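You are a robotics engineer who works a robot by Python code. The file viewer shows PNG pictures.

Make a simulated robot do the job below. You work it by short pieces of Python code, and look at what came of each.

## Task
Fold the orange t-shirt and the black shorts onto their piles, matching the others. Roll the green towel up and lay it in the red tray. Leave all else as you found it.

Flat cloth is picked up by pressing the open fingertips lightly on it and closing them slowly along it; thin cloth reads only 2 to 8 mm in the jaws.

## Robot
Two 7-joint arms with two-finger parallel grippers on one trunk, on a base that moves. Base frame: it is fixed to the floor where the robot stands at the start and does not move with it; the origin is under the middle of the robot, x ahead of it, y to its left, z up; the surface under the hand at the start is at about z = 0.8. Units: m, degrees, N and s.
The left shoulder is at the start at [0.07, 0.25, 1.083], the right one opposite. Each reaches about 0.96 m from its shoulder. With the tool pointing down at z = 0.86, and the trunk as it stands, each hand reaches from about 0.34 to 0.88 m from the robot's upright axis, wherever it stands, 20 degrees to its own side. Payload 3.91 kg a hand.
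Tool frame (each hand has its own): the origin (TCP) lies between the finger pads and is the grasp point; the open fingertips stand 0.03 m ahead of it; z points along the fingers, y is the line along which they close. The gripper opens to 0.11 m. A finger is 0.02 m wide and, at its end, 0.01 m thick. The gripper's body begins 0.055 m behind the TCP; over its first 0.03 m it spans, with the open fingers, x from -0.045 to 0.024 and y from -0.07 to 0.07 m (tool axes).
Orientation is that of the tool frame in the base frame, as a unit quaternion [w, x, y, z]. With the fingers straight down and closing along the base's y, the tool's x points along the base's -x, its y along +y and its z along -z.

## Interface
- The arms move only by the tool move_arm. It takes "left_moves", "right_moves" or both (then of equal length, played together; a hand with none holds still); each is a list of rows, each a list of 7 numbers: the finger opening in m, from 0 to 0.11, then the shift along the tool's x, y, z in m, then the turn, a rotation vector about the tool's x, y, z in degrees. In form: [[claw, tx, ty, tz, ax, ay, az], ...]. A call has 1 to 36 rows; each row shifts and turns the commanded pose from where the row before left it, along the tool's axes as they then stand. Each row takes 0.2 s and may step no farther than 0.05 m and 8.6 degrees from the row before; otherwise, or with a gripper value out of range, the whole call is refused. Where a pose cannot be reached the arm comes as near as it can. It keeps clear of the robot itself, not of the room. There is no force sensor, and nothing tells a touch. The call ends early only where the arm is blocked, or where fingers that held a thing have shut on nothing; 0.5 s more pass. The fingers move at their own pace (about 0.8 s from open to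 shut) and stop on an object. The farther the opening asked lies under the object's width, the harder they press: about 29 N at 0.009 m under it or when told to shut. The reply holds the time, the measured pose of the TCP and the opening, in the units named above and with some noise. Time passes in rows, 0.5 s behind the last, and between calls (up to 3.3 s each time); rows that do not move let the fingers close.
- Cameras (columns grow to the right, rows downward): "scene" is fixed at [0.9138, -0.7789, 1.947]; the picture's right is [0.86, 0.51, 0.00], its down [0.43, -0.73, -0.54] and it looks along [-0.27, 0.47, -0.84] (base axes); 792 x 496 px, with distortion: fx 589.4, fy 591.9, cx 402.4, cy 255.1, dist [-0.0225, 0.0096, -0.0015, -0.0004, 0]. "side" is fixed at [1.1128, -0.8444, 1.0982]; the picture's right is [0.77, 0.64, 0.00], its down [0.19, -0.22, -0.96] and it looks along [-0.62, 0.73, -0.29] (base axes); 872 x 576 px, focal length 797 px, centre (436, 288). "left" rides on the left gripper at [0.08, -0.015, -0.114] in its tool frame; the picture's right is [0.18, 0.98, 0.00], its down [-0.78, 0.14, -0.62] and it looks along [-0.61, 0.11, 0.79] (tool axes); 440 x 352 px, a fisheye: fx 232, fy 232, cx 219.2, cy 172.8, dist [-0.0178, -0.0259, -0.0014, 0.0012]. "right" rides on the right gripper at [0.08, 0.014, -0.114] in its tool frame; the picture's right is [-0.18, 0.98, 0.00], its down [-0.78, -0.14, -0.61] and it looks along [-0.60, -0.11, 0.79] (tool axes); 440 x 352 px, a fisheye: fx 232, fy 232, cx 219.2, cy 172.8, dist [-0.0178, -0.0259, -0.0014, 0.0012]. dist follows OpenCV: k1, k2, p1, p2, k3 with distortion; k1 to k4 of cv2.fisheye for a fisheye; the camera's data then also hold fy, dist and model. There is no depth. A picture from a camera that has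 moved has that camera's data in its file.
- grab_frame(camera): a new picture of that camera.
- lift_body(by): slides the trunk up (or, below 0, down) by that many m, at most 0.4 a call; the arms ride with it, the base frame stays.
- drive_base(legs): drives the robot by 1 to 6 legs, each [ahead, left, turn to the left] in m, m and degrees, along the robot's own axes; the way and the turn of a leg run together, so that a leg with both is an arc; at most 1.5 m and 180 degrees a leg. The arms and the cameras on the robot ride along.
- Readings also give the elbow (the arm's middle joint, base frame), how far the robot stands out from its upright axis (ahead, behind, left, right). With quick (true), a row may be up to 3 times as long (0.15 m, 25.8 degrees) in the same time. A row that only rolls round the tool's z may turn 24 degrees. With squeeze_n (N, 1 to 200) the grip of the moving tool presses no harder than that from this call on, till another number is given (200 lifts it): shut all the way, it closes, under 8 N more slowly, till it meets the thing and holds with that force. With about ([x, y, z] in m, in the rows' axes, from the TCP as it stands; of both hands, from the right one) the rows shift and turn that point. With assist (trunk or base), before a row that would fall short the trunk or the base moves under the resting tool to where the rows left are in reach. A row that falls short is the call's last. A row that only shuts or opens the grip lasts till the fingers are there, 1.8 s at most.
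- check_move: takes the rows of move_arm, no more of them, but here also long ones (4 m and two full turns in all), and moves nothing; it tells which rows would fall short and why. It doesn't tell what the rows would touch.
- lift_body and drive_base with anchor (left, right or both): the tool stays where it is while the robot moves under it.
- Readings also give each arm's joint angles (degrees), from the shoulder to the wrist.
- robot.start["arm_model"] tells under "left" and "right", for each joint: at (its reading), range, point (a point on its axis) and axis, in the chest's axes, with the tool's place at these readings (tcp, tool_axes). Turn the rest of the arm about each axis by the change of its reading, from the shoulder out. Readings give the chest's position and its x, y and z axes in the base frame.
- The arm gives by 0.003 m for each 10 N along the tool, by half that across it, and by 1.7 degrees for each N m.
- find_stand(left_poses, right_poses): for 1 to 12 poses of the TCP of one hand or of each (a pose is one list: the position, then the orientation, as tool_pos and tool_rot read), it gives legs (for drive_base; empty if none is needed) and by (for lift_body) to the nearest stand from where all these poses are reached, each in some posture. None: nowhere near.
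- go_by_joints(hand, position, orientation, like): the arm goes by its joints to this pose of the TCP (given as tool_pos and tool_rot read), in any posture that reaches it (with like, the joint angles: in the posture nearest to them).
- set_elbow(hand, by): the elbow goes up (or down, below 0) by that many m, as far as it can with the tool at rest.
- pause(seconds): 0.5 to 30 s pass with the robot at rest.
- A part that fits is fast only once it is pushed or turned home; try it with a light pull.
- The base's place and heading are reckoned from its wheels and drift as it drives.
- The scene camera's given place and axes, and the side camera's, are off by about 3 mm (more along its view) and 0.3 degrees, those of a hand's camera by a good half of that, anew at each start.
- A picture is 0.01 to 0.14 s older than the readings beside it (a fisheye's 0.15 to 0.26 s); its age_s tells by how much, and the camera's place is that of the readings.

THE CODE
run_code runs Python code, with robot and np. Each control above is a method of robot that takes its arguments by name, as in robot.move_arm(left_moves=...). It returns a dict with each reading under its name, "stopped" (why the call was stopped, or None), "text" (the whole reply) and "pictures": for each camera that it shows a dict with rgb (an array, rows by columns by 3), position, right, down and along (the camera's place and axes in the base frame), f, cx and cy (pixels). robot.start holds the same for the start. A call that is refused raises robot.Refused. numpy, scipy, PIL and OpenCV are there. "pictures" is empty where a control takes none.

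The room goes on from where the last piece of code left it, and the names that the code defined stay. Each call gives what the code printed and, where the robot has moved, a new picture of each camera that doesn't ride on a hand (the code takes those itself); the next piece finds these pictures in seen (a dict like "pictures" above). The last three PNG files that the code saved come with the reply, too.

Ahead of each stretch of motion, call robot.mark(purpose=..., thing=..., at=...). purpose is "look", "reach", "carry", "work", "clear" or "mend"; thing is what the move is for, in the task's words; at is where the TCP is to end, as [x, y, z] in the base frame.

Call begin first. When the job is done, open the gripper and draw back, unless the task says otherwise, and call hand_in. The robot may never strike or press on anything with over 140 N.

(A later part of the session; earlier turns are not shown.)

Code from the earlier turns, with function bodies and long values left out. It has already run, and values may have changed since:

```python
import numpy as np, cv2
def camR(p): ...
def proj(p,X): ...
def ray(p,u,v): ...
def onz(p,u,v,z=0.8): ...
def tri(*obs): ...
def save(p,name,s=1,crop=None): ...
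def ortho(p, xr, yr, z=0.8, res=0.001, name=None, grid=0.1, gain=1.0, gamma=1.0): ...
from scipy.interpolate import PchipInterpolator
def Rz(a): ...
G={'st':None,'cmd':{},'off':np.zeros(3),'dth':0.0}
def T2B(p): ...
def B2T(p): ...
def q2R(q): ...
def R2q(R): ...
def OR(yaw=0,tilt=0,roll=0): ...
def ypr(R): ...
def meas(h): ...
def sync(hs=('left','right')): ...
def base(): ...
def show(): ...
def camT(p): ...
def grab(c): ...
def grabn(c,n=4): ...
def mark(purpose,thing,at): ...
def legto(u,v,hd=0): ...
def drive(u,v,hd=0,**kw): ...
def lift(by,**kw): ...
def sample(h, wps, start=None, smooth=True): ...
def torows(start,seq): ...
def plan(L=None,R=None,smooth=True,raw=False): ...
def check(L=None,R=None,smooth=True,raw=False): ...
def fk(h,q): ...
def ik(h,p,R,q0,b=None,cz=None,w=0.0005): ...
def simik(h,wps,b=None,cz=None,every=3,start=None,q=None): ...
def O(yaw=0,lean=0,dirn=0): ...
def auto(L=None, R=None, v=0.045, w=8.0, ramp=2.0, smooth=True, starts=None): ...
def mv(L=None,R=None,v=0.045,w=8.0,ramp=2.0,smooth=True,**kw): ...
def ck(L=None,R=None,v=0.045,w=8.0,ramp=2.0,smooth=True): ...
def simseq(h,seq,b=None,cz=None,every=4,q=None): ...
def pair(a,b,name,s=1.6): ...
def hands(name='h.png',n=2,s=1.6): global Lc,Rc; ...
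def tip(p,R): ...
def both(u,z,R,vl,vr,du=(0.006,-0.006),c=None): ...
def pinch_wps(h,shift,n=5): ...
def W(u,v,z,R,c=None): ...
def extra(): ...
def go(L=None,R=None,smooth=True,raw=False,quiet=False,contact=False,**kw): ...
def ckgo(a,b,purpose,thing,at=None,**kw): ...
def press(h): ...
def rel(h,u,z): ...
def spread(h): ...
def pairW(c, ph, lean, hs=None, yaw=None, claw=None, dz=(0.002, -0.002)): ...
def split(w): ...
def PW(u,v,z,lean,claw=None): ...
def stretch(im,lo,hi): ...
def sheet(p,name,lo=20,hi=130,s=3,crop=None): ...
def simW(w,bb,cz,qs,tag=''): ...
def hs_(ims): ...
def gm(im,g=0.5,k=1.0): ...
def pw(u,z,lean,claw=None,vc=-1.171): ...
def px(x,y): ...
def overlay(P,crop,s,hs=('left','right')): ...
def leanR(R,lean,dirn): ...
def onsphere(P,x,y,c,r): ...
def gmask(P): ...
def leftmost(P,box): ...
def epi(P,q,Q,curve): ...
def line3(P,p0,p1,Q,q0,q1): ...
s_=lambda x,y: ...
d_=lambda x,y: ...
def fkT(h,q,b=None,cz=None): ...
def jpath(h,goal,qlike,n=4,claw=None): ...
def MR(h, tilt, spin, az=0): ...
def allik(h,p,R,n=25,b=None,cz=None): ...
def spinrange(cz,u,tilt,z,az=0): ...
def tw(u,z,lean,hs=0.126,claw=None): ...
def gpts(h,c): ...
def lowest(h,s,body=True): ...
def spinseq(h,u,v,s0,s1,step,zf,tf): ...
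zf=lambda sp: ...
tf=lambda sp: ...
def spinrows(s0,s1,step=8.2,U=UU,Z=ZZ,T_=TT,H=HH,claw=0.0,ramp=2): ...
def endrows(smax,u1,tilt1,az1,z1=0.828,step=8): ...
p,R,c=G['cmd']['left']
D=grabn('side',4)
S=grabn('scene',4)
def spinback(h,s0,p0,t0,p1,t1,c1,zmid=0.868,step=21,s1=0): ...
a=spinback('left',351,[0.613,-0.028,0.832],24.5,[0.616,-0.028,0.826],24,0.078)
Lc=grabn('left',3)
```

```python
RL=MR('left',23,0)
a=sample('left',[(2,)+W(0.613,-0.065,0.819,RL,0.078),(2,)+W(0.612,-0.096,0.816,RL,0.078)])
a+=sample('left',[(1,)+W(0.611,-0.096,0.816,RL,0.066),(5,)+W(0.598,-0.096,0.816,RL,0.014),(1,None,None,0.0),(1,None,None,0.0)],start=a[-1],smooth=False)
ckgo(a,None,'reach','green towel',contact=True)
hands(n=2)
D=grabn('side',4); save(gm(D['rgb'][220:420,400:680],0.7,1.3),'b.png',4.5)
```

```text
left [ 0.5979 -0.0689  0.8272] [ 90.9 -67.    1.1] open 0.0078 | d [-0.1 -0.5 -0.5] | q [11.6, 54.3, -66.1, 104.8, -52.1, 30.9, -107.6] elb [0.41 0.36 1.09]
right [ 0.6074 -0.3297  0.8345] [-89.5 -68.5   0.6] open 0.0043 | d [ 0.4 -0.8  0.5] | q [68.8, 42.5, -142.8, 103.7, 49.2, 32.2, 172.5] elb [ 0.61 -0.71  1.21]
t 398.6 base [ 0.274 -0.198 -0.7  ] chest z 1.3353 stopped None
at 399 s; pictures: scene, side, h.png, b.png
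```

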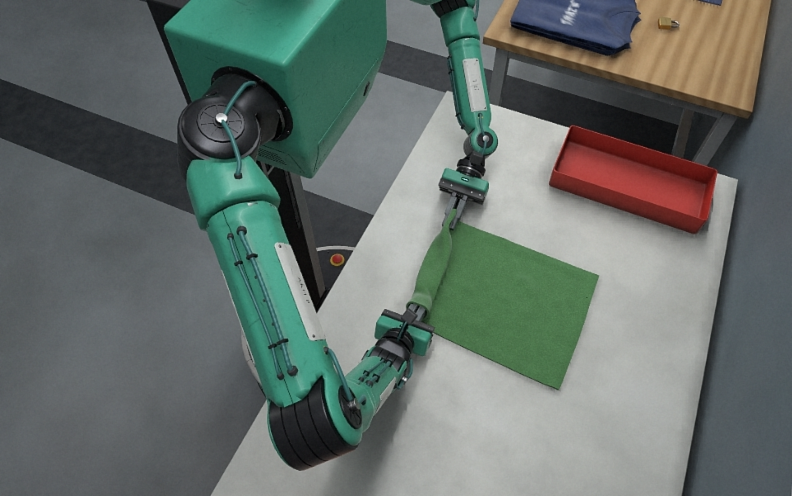

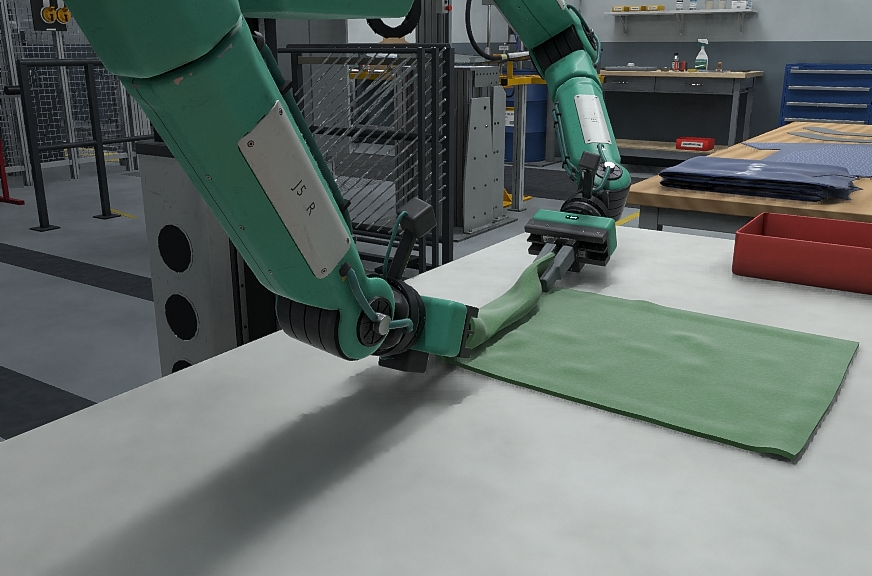

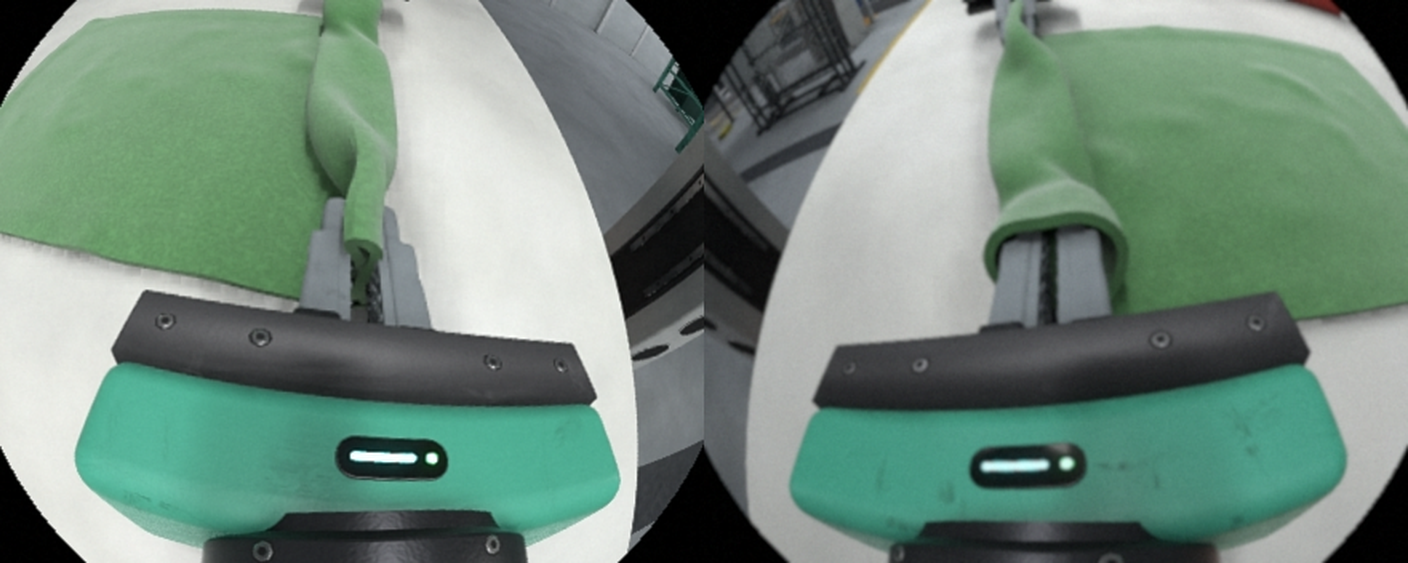

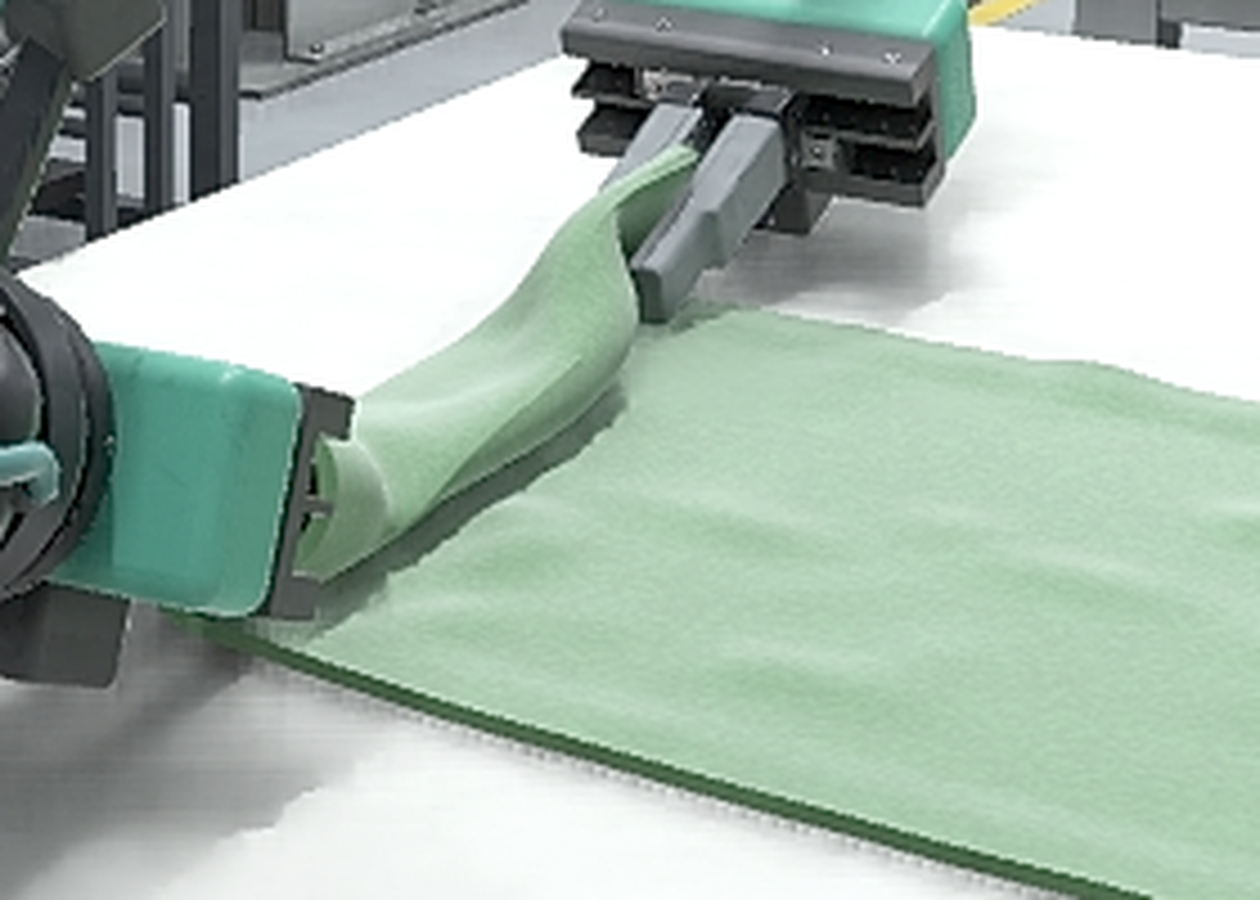

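```python
p,R,c=G['cmd']['right']
b=sample('right',[(2,p,None,0.012),(2,)+W(0.607,-0.321,0.825,MR('right',22.5,358),0.012),(3,)+W(0.607,-0.367,0.834,MR('right',24.5,351),0.012)])
if ckgo(None,b,'work','green towel',contact=True,quiet=True):
    b=spinback('right',351,[0.607,-0.367,0.834],24.5,[0.608,-0.367,0.828],24,0.078,zmid=0.87)
    ckgo(None,b,'reach','green towel',quick=True)
Rc=grabn('right',3); save(gm(Rc['rgb'],0.8,1.2),'a.png',2.5)
ortho(Rc,(0.54,0.72),(-0.40,-0.2),z=0.818,res=0.00025,grid=0.02,name='o.png')
```

```text
left [ 0.5981 -0.0685  0.8279] [ 90.9 -67.    1.1] open 0.0078 | d [ 0.1 -0.2  0.2] | q [11.6, 54.3, -66.1, 104.8, -52.1, 31.0, -107.5] elb [0.41 0.36 1.09]
right [ 0.6086 -0.3954  0.8401] [-89.9 -66.3   0.3] open 0.0763 | d [ 0.6 -1.  -0.1] | q [11.7, 59.7, -62.7, 103.4, -47.0, 37.9, -111.8] elb [ 0.39 -0.79  1.12]
t 405.9 base [ 0.274 -0.198 -0.7  ] chest z 1.3354 stopped None
at 406 s; pictures: scene, side, a.png, o.png
```

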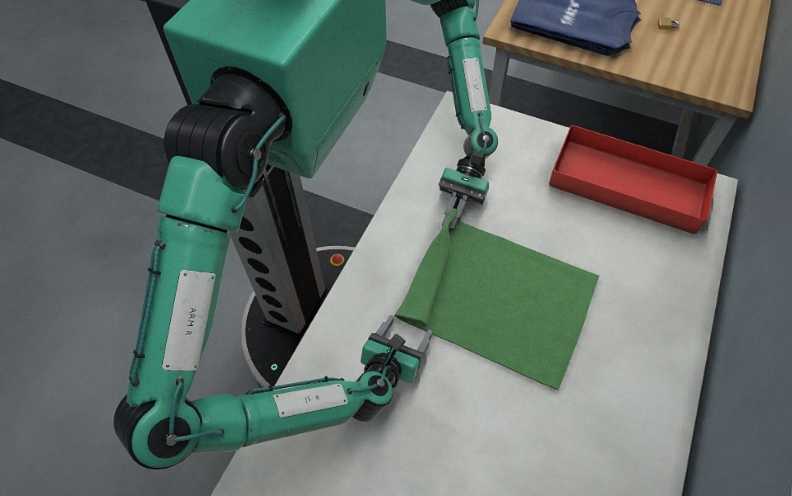

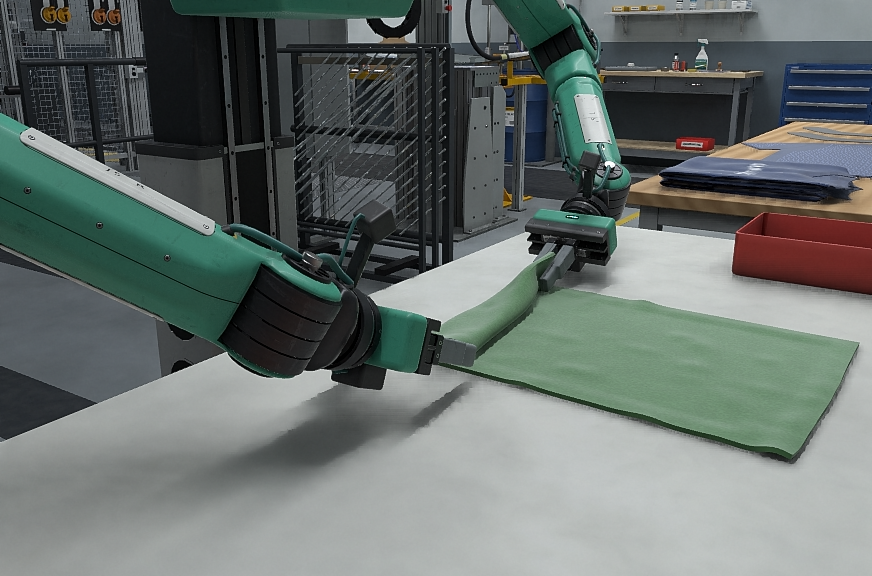

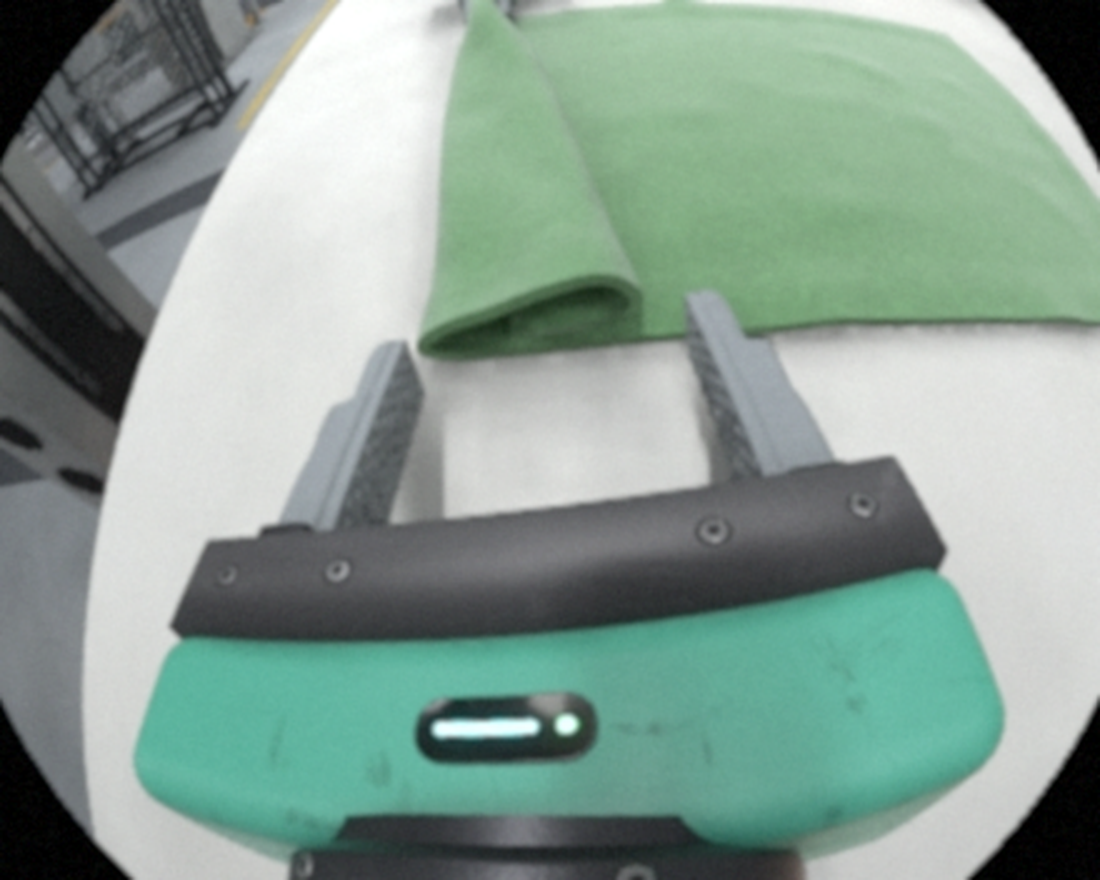

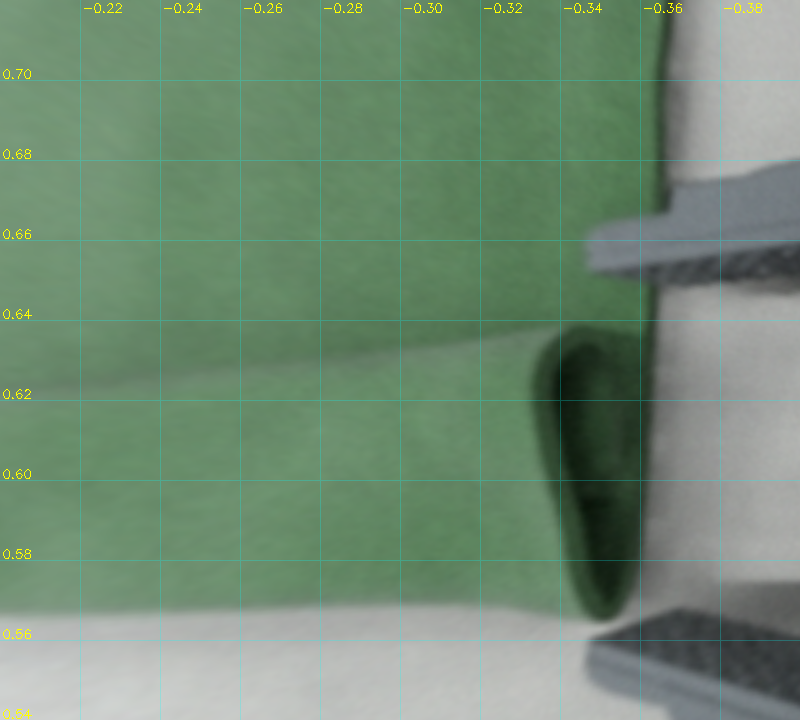

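```python
RR=MR('right',23,0)
b=sample('right',[(2,)+W(0.600,-0.358,0.823,RR,0.09),(3,)+W(0.600,-0.306,0.8175,RR,0.09)])
b+=sample('right',[(1,)+W(0.600,-0.306,0.8175,RR,0.076),(5,)+W(0.589,-0.306,0.8175,RR,0.014),(1,None,None,0.0),(1,None,None,0.0)],start=b[-1],smooth=False)
ckgo(None,b,'reach','green towel',contact=True)
hands(n=2)
D=grabn('side',4); save(gm(D['rgb'][220:420,400:680],0.7,1.3),'b.png',4.5)
S=grabn('scene',3); ortho(S,(0.5,1.05),(-0.45,0.05),z=0.804,res=0.0007,name='o.png',grid=0.05)
```

```text
left [ 0.5981 -0.0683  0.8279] [ 90.7 -67.1   1.1] open 0.0078 | d [0.1 0.  0.2] | q [11.6, 54.3, -66.1, 104.7, -52.1, 31.0, -107.5] elb [0.41 0.36 1.09]
right [ 0.5894 -0.3341  0.8302] [-90.1 -67.2   0.2] open 0.0116 | d [ 0.4 -0.5  1. ] | q [12.9, 54.5, -67.9, 105.2, -51.9, 31.0, -108.2] elb [ 0.4  -0.77  1.1 ]
t 409.7 base [ 0.274 -0.198 -0.7  ] chest z 1.3354 stopped None
at 410 s; pictures: scene, side, h.png, b.png, o.png
```

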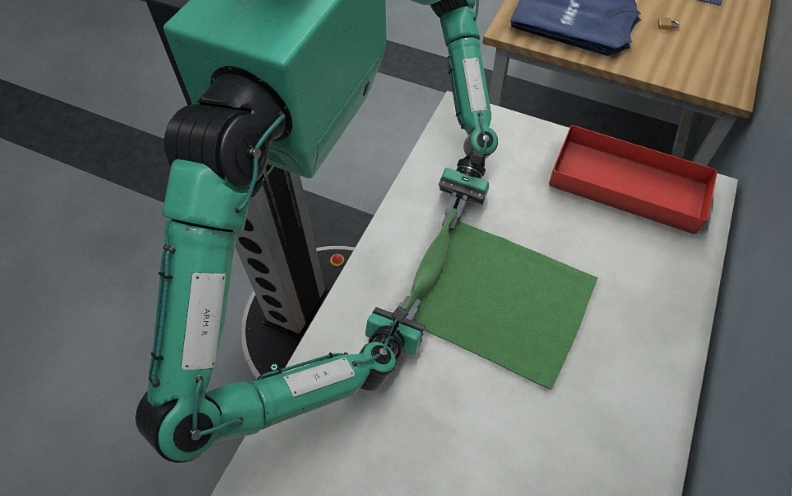

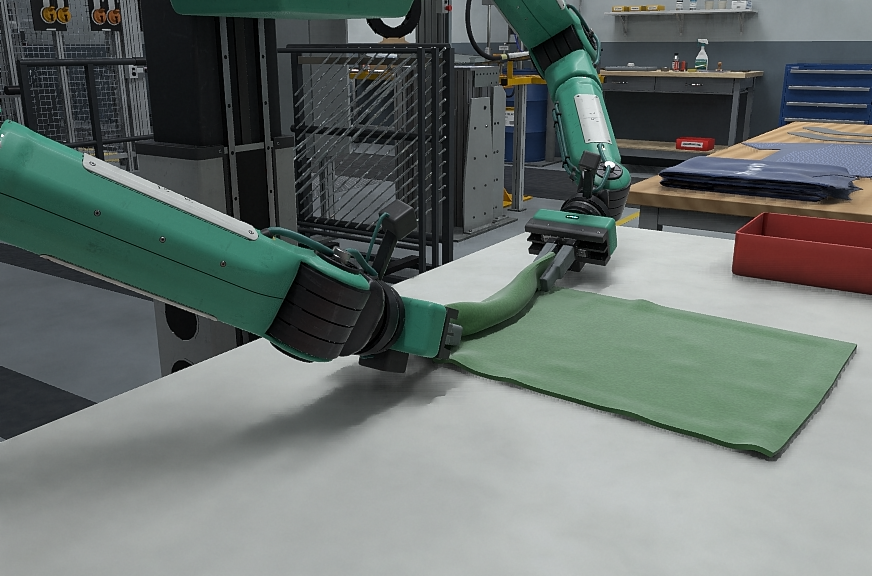

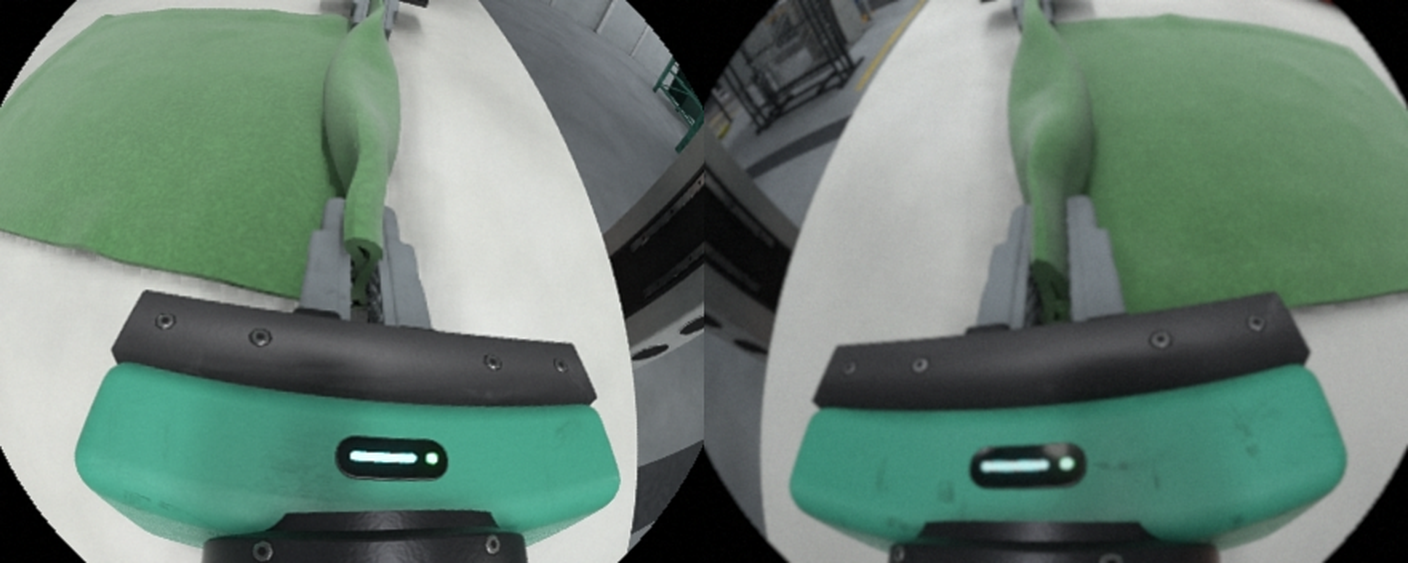

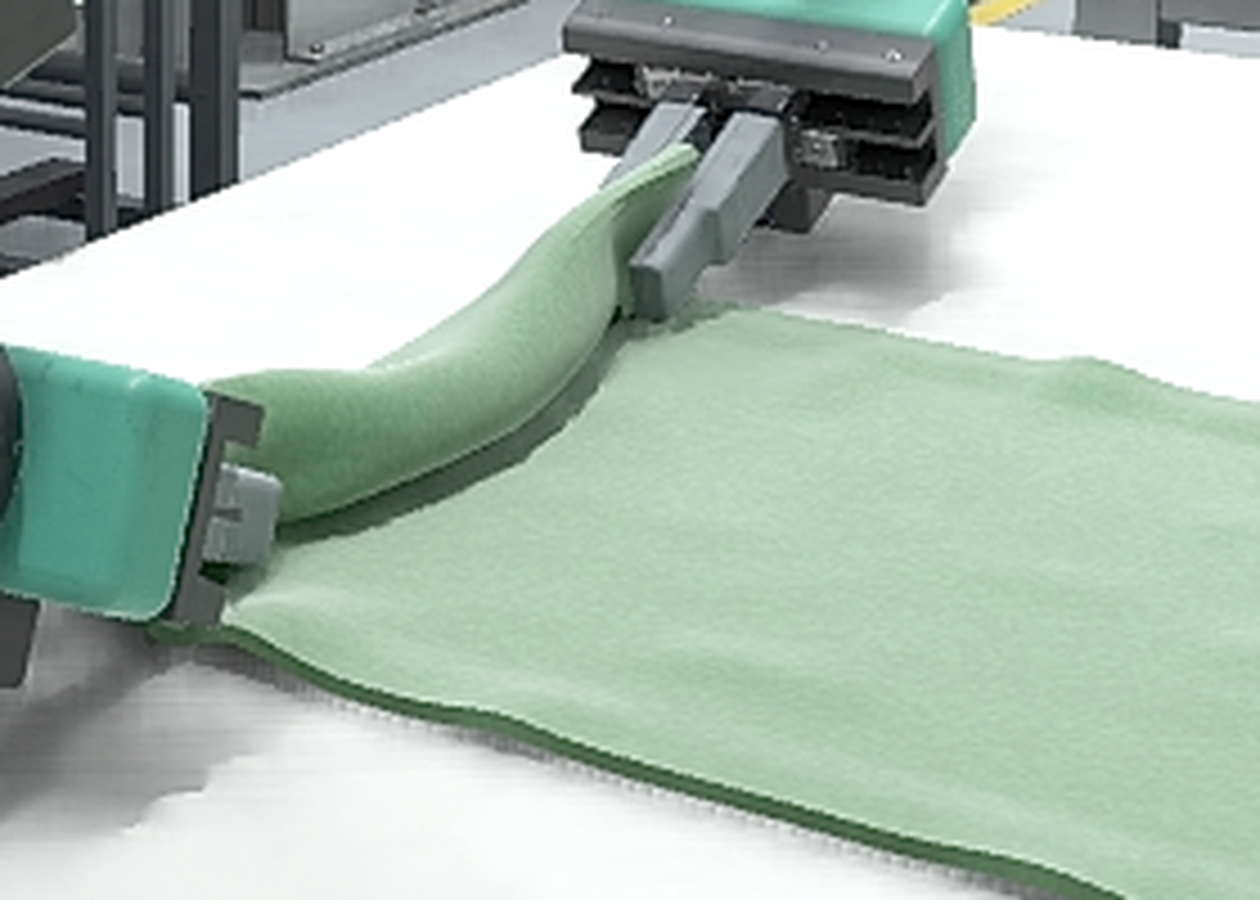

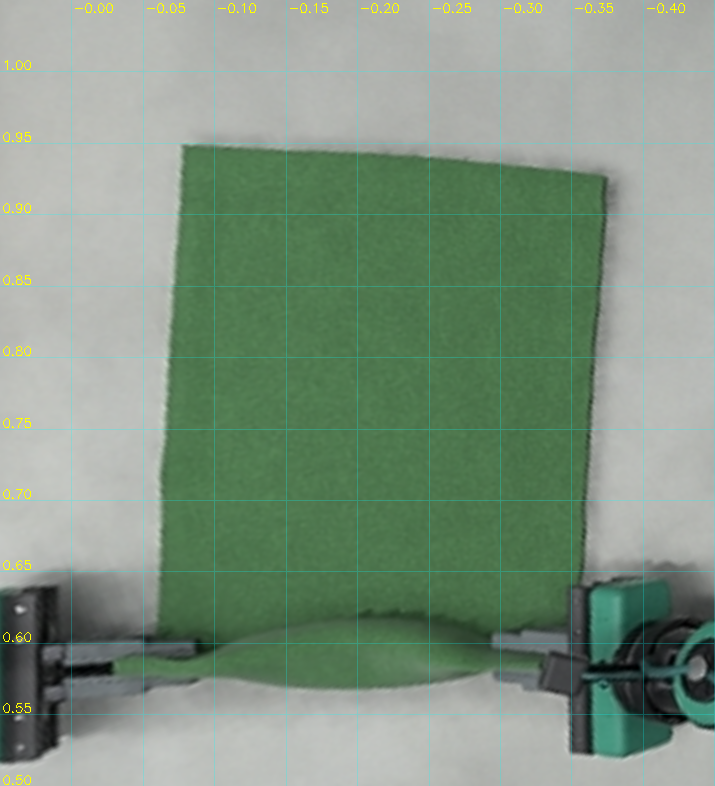

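```python
VM=-0.201
Z2=PchipInterpolator([0,30,60,90,150,210,270,300,330,360],[0.817,0.848,0.874,0.888,0.903,0.903,0.888,0.875,0.856,0.830])
T2=PchipInterpolator([0,90,270,360],[23,13,13,21])
U2=PchipInterpolator([0,90,180,270,360],[0.594,0.635,0.65,0.64,0.61])
H2=PchipInterpolator([0,60,360],[0.105,0.107,0.107])
a,b=spinrows(0,270,step=8.1,U=U2,Z=Z2,T_=T2,H=H2)
ckgo(a,b,'work','green towel',contact=True)
hands(n=2)
D=grabn('side',3); save(gm(D['rgb'][160:440,400:780],0.7,1.3),'b.png',3.5)
S=grabn('scene',3); ortho(S,(0.5,1.05),(-0.45,0.05),z=0.804,res=0.0007,name='o.png',grid=0.05)
```

```text
left [ 0.6427 -0.0657  0.8936] [  0.1  -0.1 -77.1] open 0.0071 | d [-0.3 -1.  -0.1] | q [61.6, 54.3, -123.7, 105.8, 22.4, 33.8, 107.4] elb [0.57 0.36 1.21]
right [ 0.6371 -0.3376  0.8966] [-0.   0.  77.3] open 0.0095 | d [ 0.1 -0.3  0.9] | q [63.3, 53.2, -125.4, 105.8, 22.1, 34.5, 107.9] elb [ 0.56 -0.76  1.21]
t 417.1 base [ 0.274 -0.198 -0.7  ] chest z 1.3345 stopped None
at 417 s; pictures: scene, side, h.png, b.png, o.png
```

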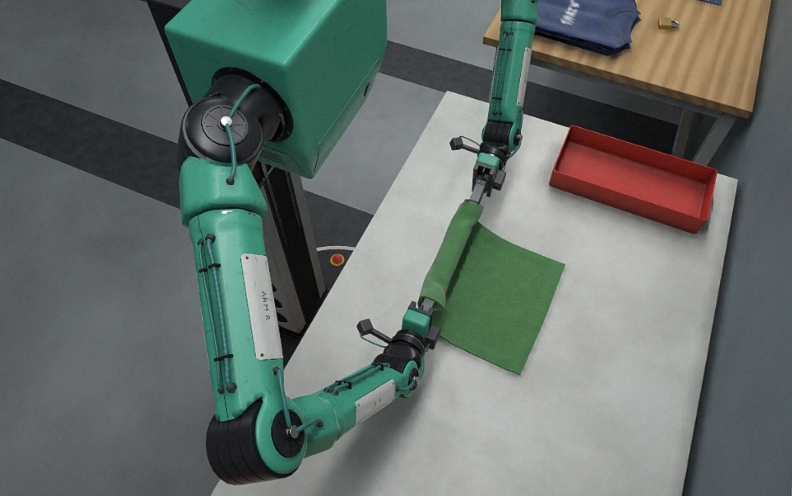

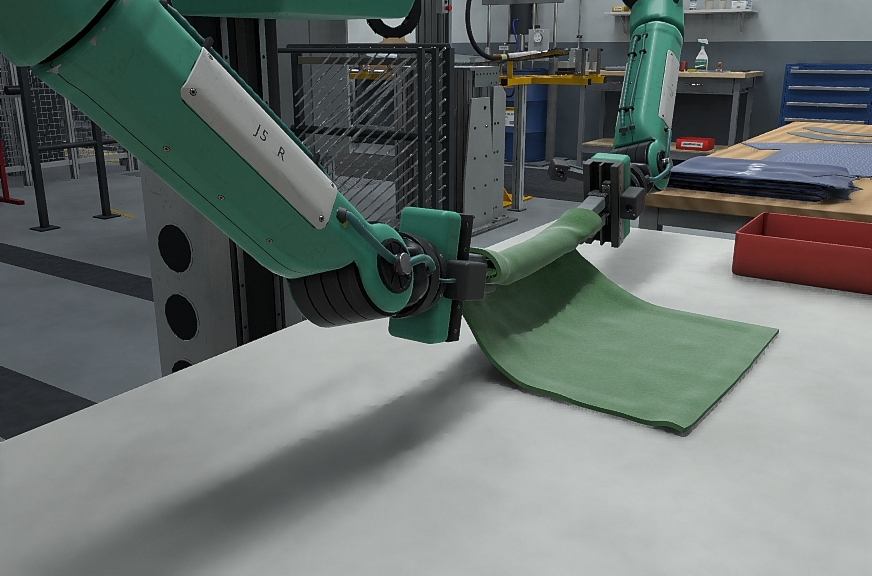

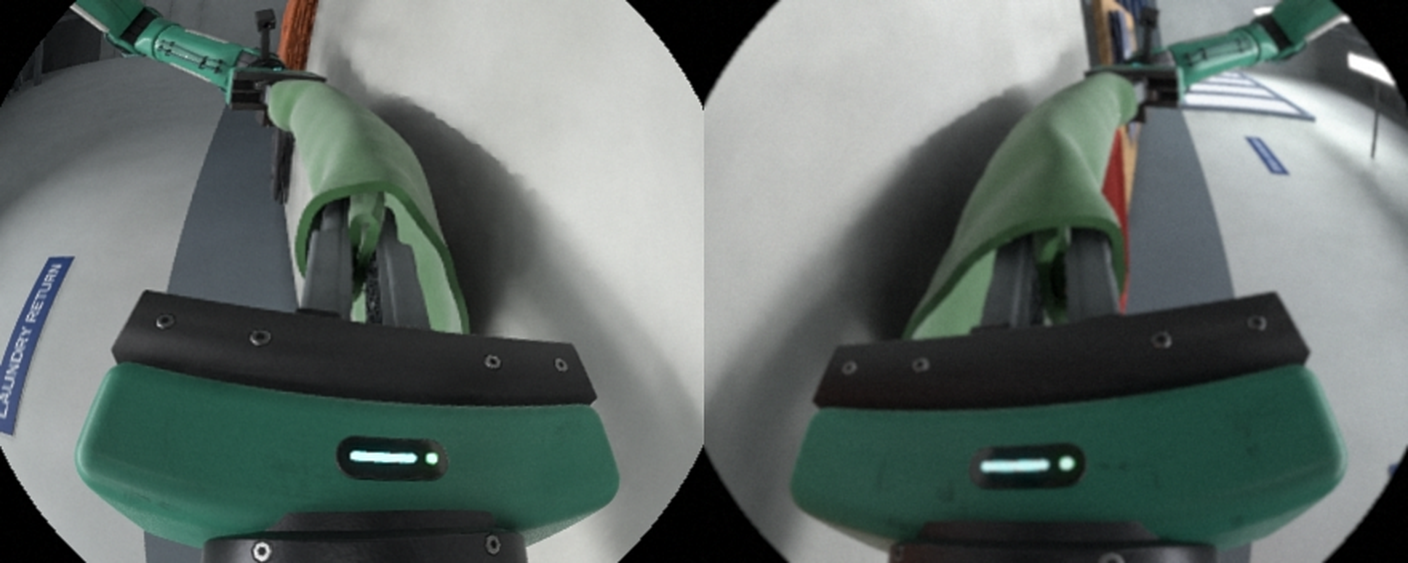

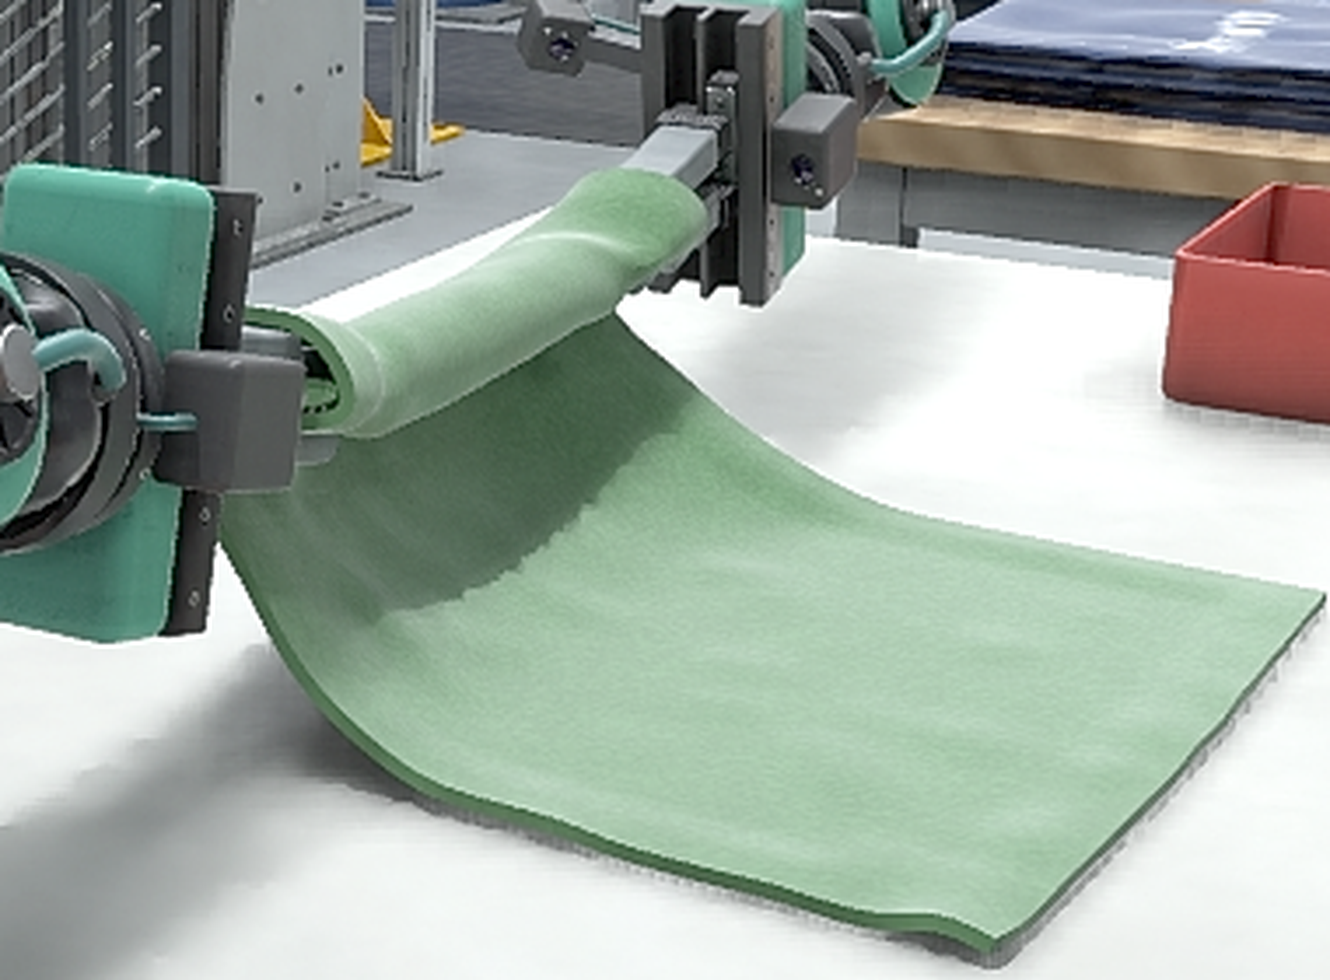

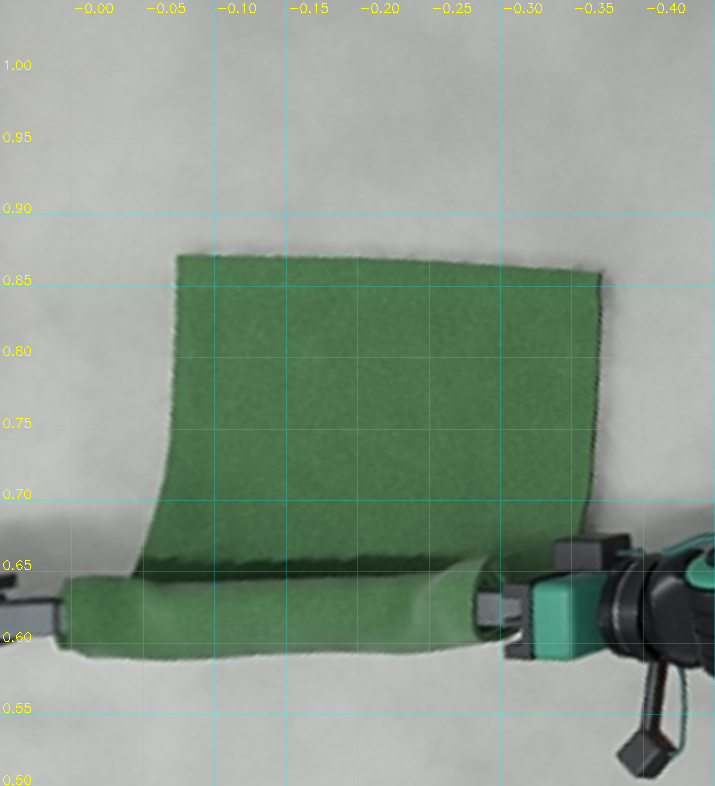

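```python
def endrows2(sL,sR,u0,u1,z0,z1,t0,t1,v0,v1,H,step=8,s0=270):
    n=int(np.ceil((max(sL,sR)-s0)/step))+2
    i=np.arange(n)+0.5; sp=np.minimum(1,np.minimum(i,n-i)/2+0.2); f=np.cumsum(sp)/sp.sum(); A=[];B=[]
    for t in f:
        tl=t0+(t1-t0)*t**1.5; u=u0+(u1-u0)*t; z=z0+(z1-z0)*t**1.6; v=v0+(v1-v0)*t
        A.append(W(u+0.003,v+H,z-0.001,MR('left',tl,s0+(sL-s0)*t),0.0)); B.append(W(u-0.003,v-H,z+0.001,MR('right',tl,s0+(sR-s0)*t),0.0))
    return A,B
a,b=endrows2(356,356,0.64,0.605,0.888,0.826,13,20.5,-0.201,-0.212,0.107)
print(np.round([lowest('left',s) for s in a],3))
ckgo(a,b,'work','green towel',contact=True)
hands(n=2)
D=grabn('side',3); save(gm(D['rgb'][200:440,400:780],0.7,1.3),'b.png',3.5)
S=grabn('scene',3); ortho(S,(0.5,1.0),(-0.45,0.05),z=0.804,res=0.0007,name='o.png',grid=0.05)
```

```text
[0.835 0.83  0.824 0.819 0.815 0.812 0.809 0.808 0.807 0.807 0.807 0.808
 0.808]
left [ 0.6076 -0.0777  0.8358] [ 79.8 -69.4  -9.5] open 0.0068 | d [-0.4 -0.8  0.3] | q [64.8, 45.7, -137.5, 104.3, 45.4, 30.4, 171.0] elb [0.61 0.32 1.2 ]
right [ 0.6023 -0.3469  0.8383] [-78.7 -69.4  10.9] open 0.0094 | d [0.3 0.2 0.8] | q [67.9, 45.9, -141.7, 103.9, 43.6, 33.5, 171.9] elb [ 0.6  -0.73  1.21]
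t 420.2 base [ 0.274 -0.198 -0.7  ] chest z 1.335 stopped None
at 420 s; pictures: scene, side, h.png, b.png, o.png
```

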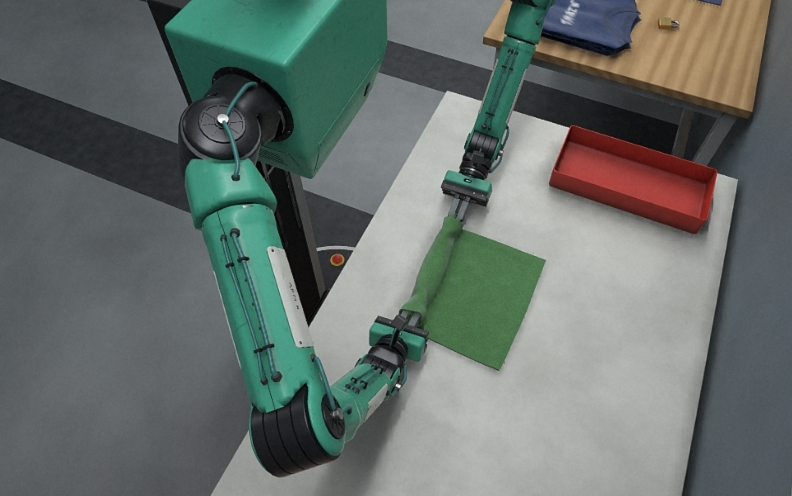

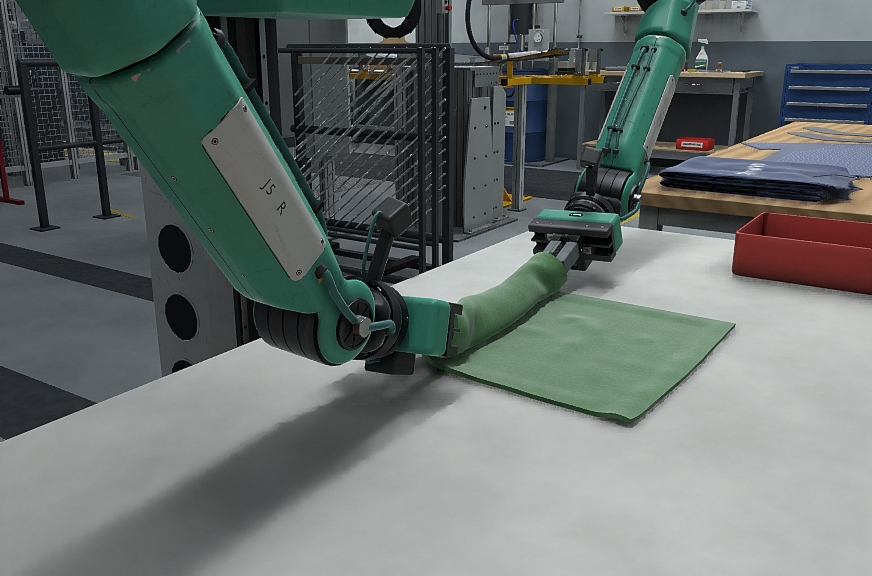

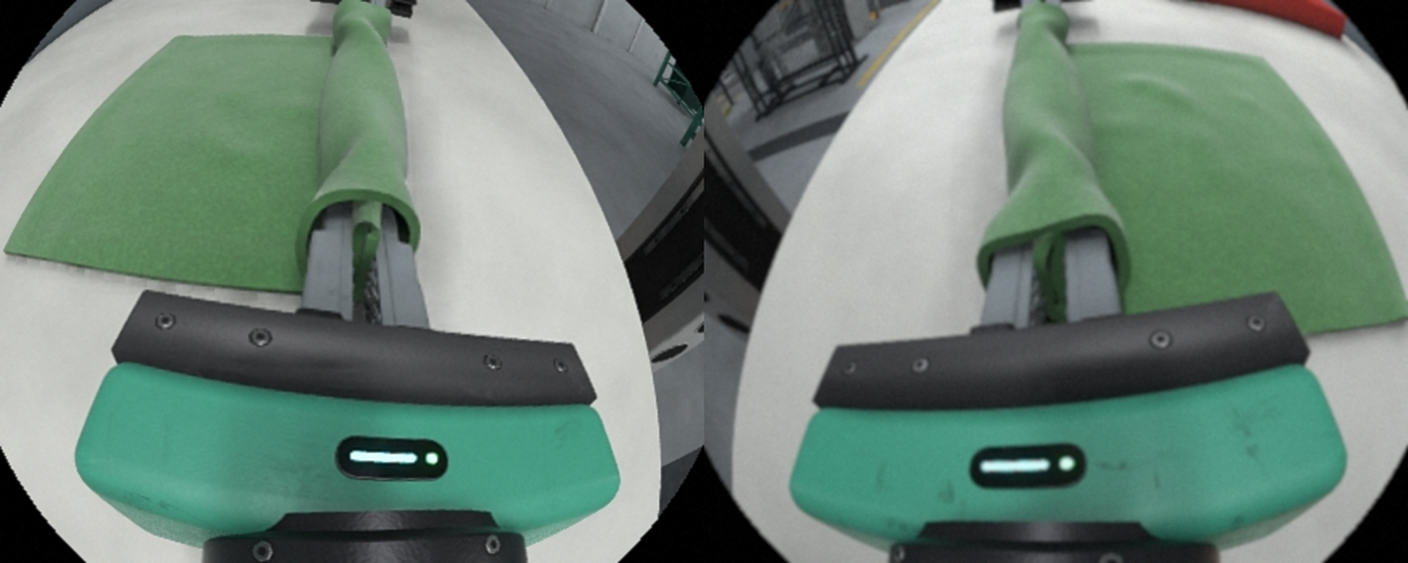

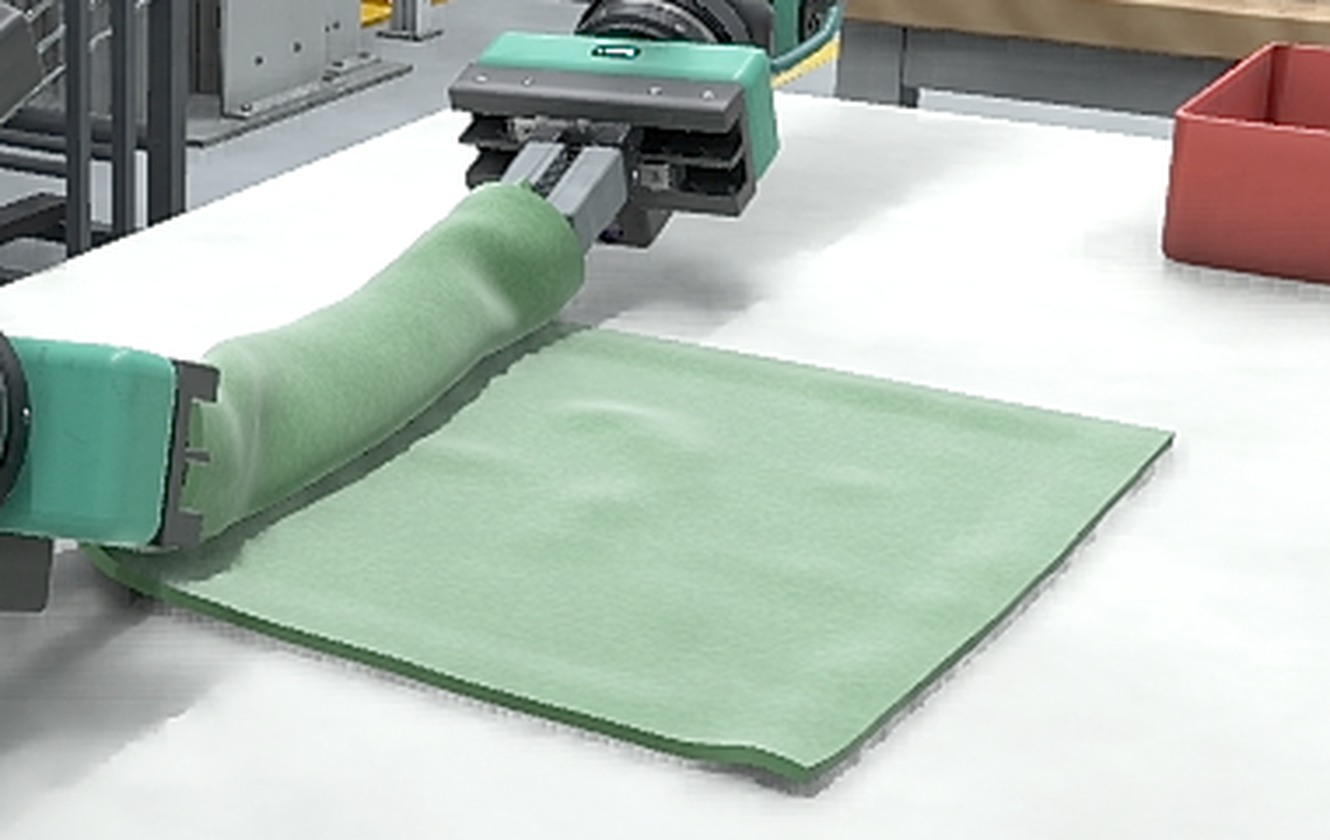

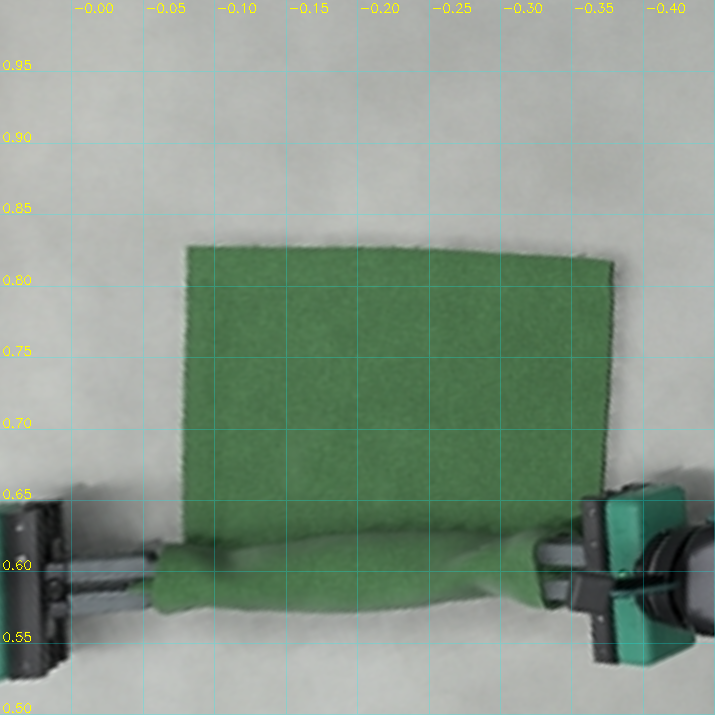

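```python
p,R,c=G['cmd']['left']
a=sample('left',[(2,p,None,0.0125),(2,)+W(0.608,-0.085,0.827,MR('left',22,355),0.0125),(3,)+W(0.608,-0.036,0.836,MR('left',24.5,350),0.0125)])
if ckgo(a,None,'work','green towel',contact=True,quiet=True):
    a=spinback('left',350,[0.608,-0.036,0.836],24.5,[0.608,-0.036,0.828],24,0.088)
    ckgo(a,None,'reach','green towel',quick=True)
Lc=grabn('left',3); save(gm(Lc['rgb'],0.8,1.1),'a.png',2.5)
ortho(Lc,(0.54,0.72),(-0.2,0.0),z=0.822,res=0.00025,grid=0.02,name='o.png')
```

```text
left [ 0.608  -0.0092  0.8401] [ 89.9 -66.    0.1] open 0.0889 | d [-0.  -0.6 -0.1] | q [9.2, 60.5, -61.1, 104.8, -47.2, 36.4, -111.7] elb [0.4  0.39 1.13]
right [ 0.6023 -0.3471  0.8387] [-78.5 -69.3  11.2] open 0.0094 | d [0.3 0.  1.2] | q [68.1, 46.0, -141.7, 104.1, 43.6, 33.4, 172.0] elb [ 0.6  -0.73  1.21]
t 431.1 base [ 0.274 -0.198 -0.7  ] chest z 1.334 stopped None
at 431 s; pictures: scene, side, a.png, o.png
```

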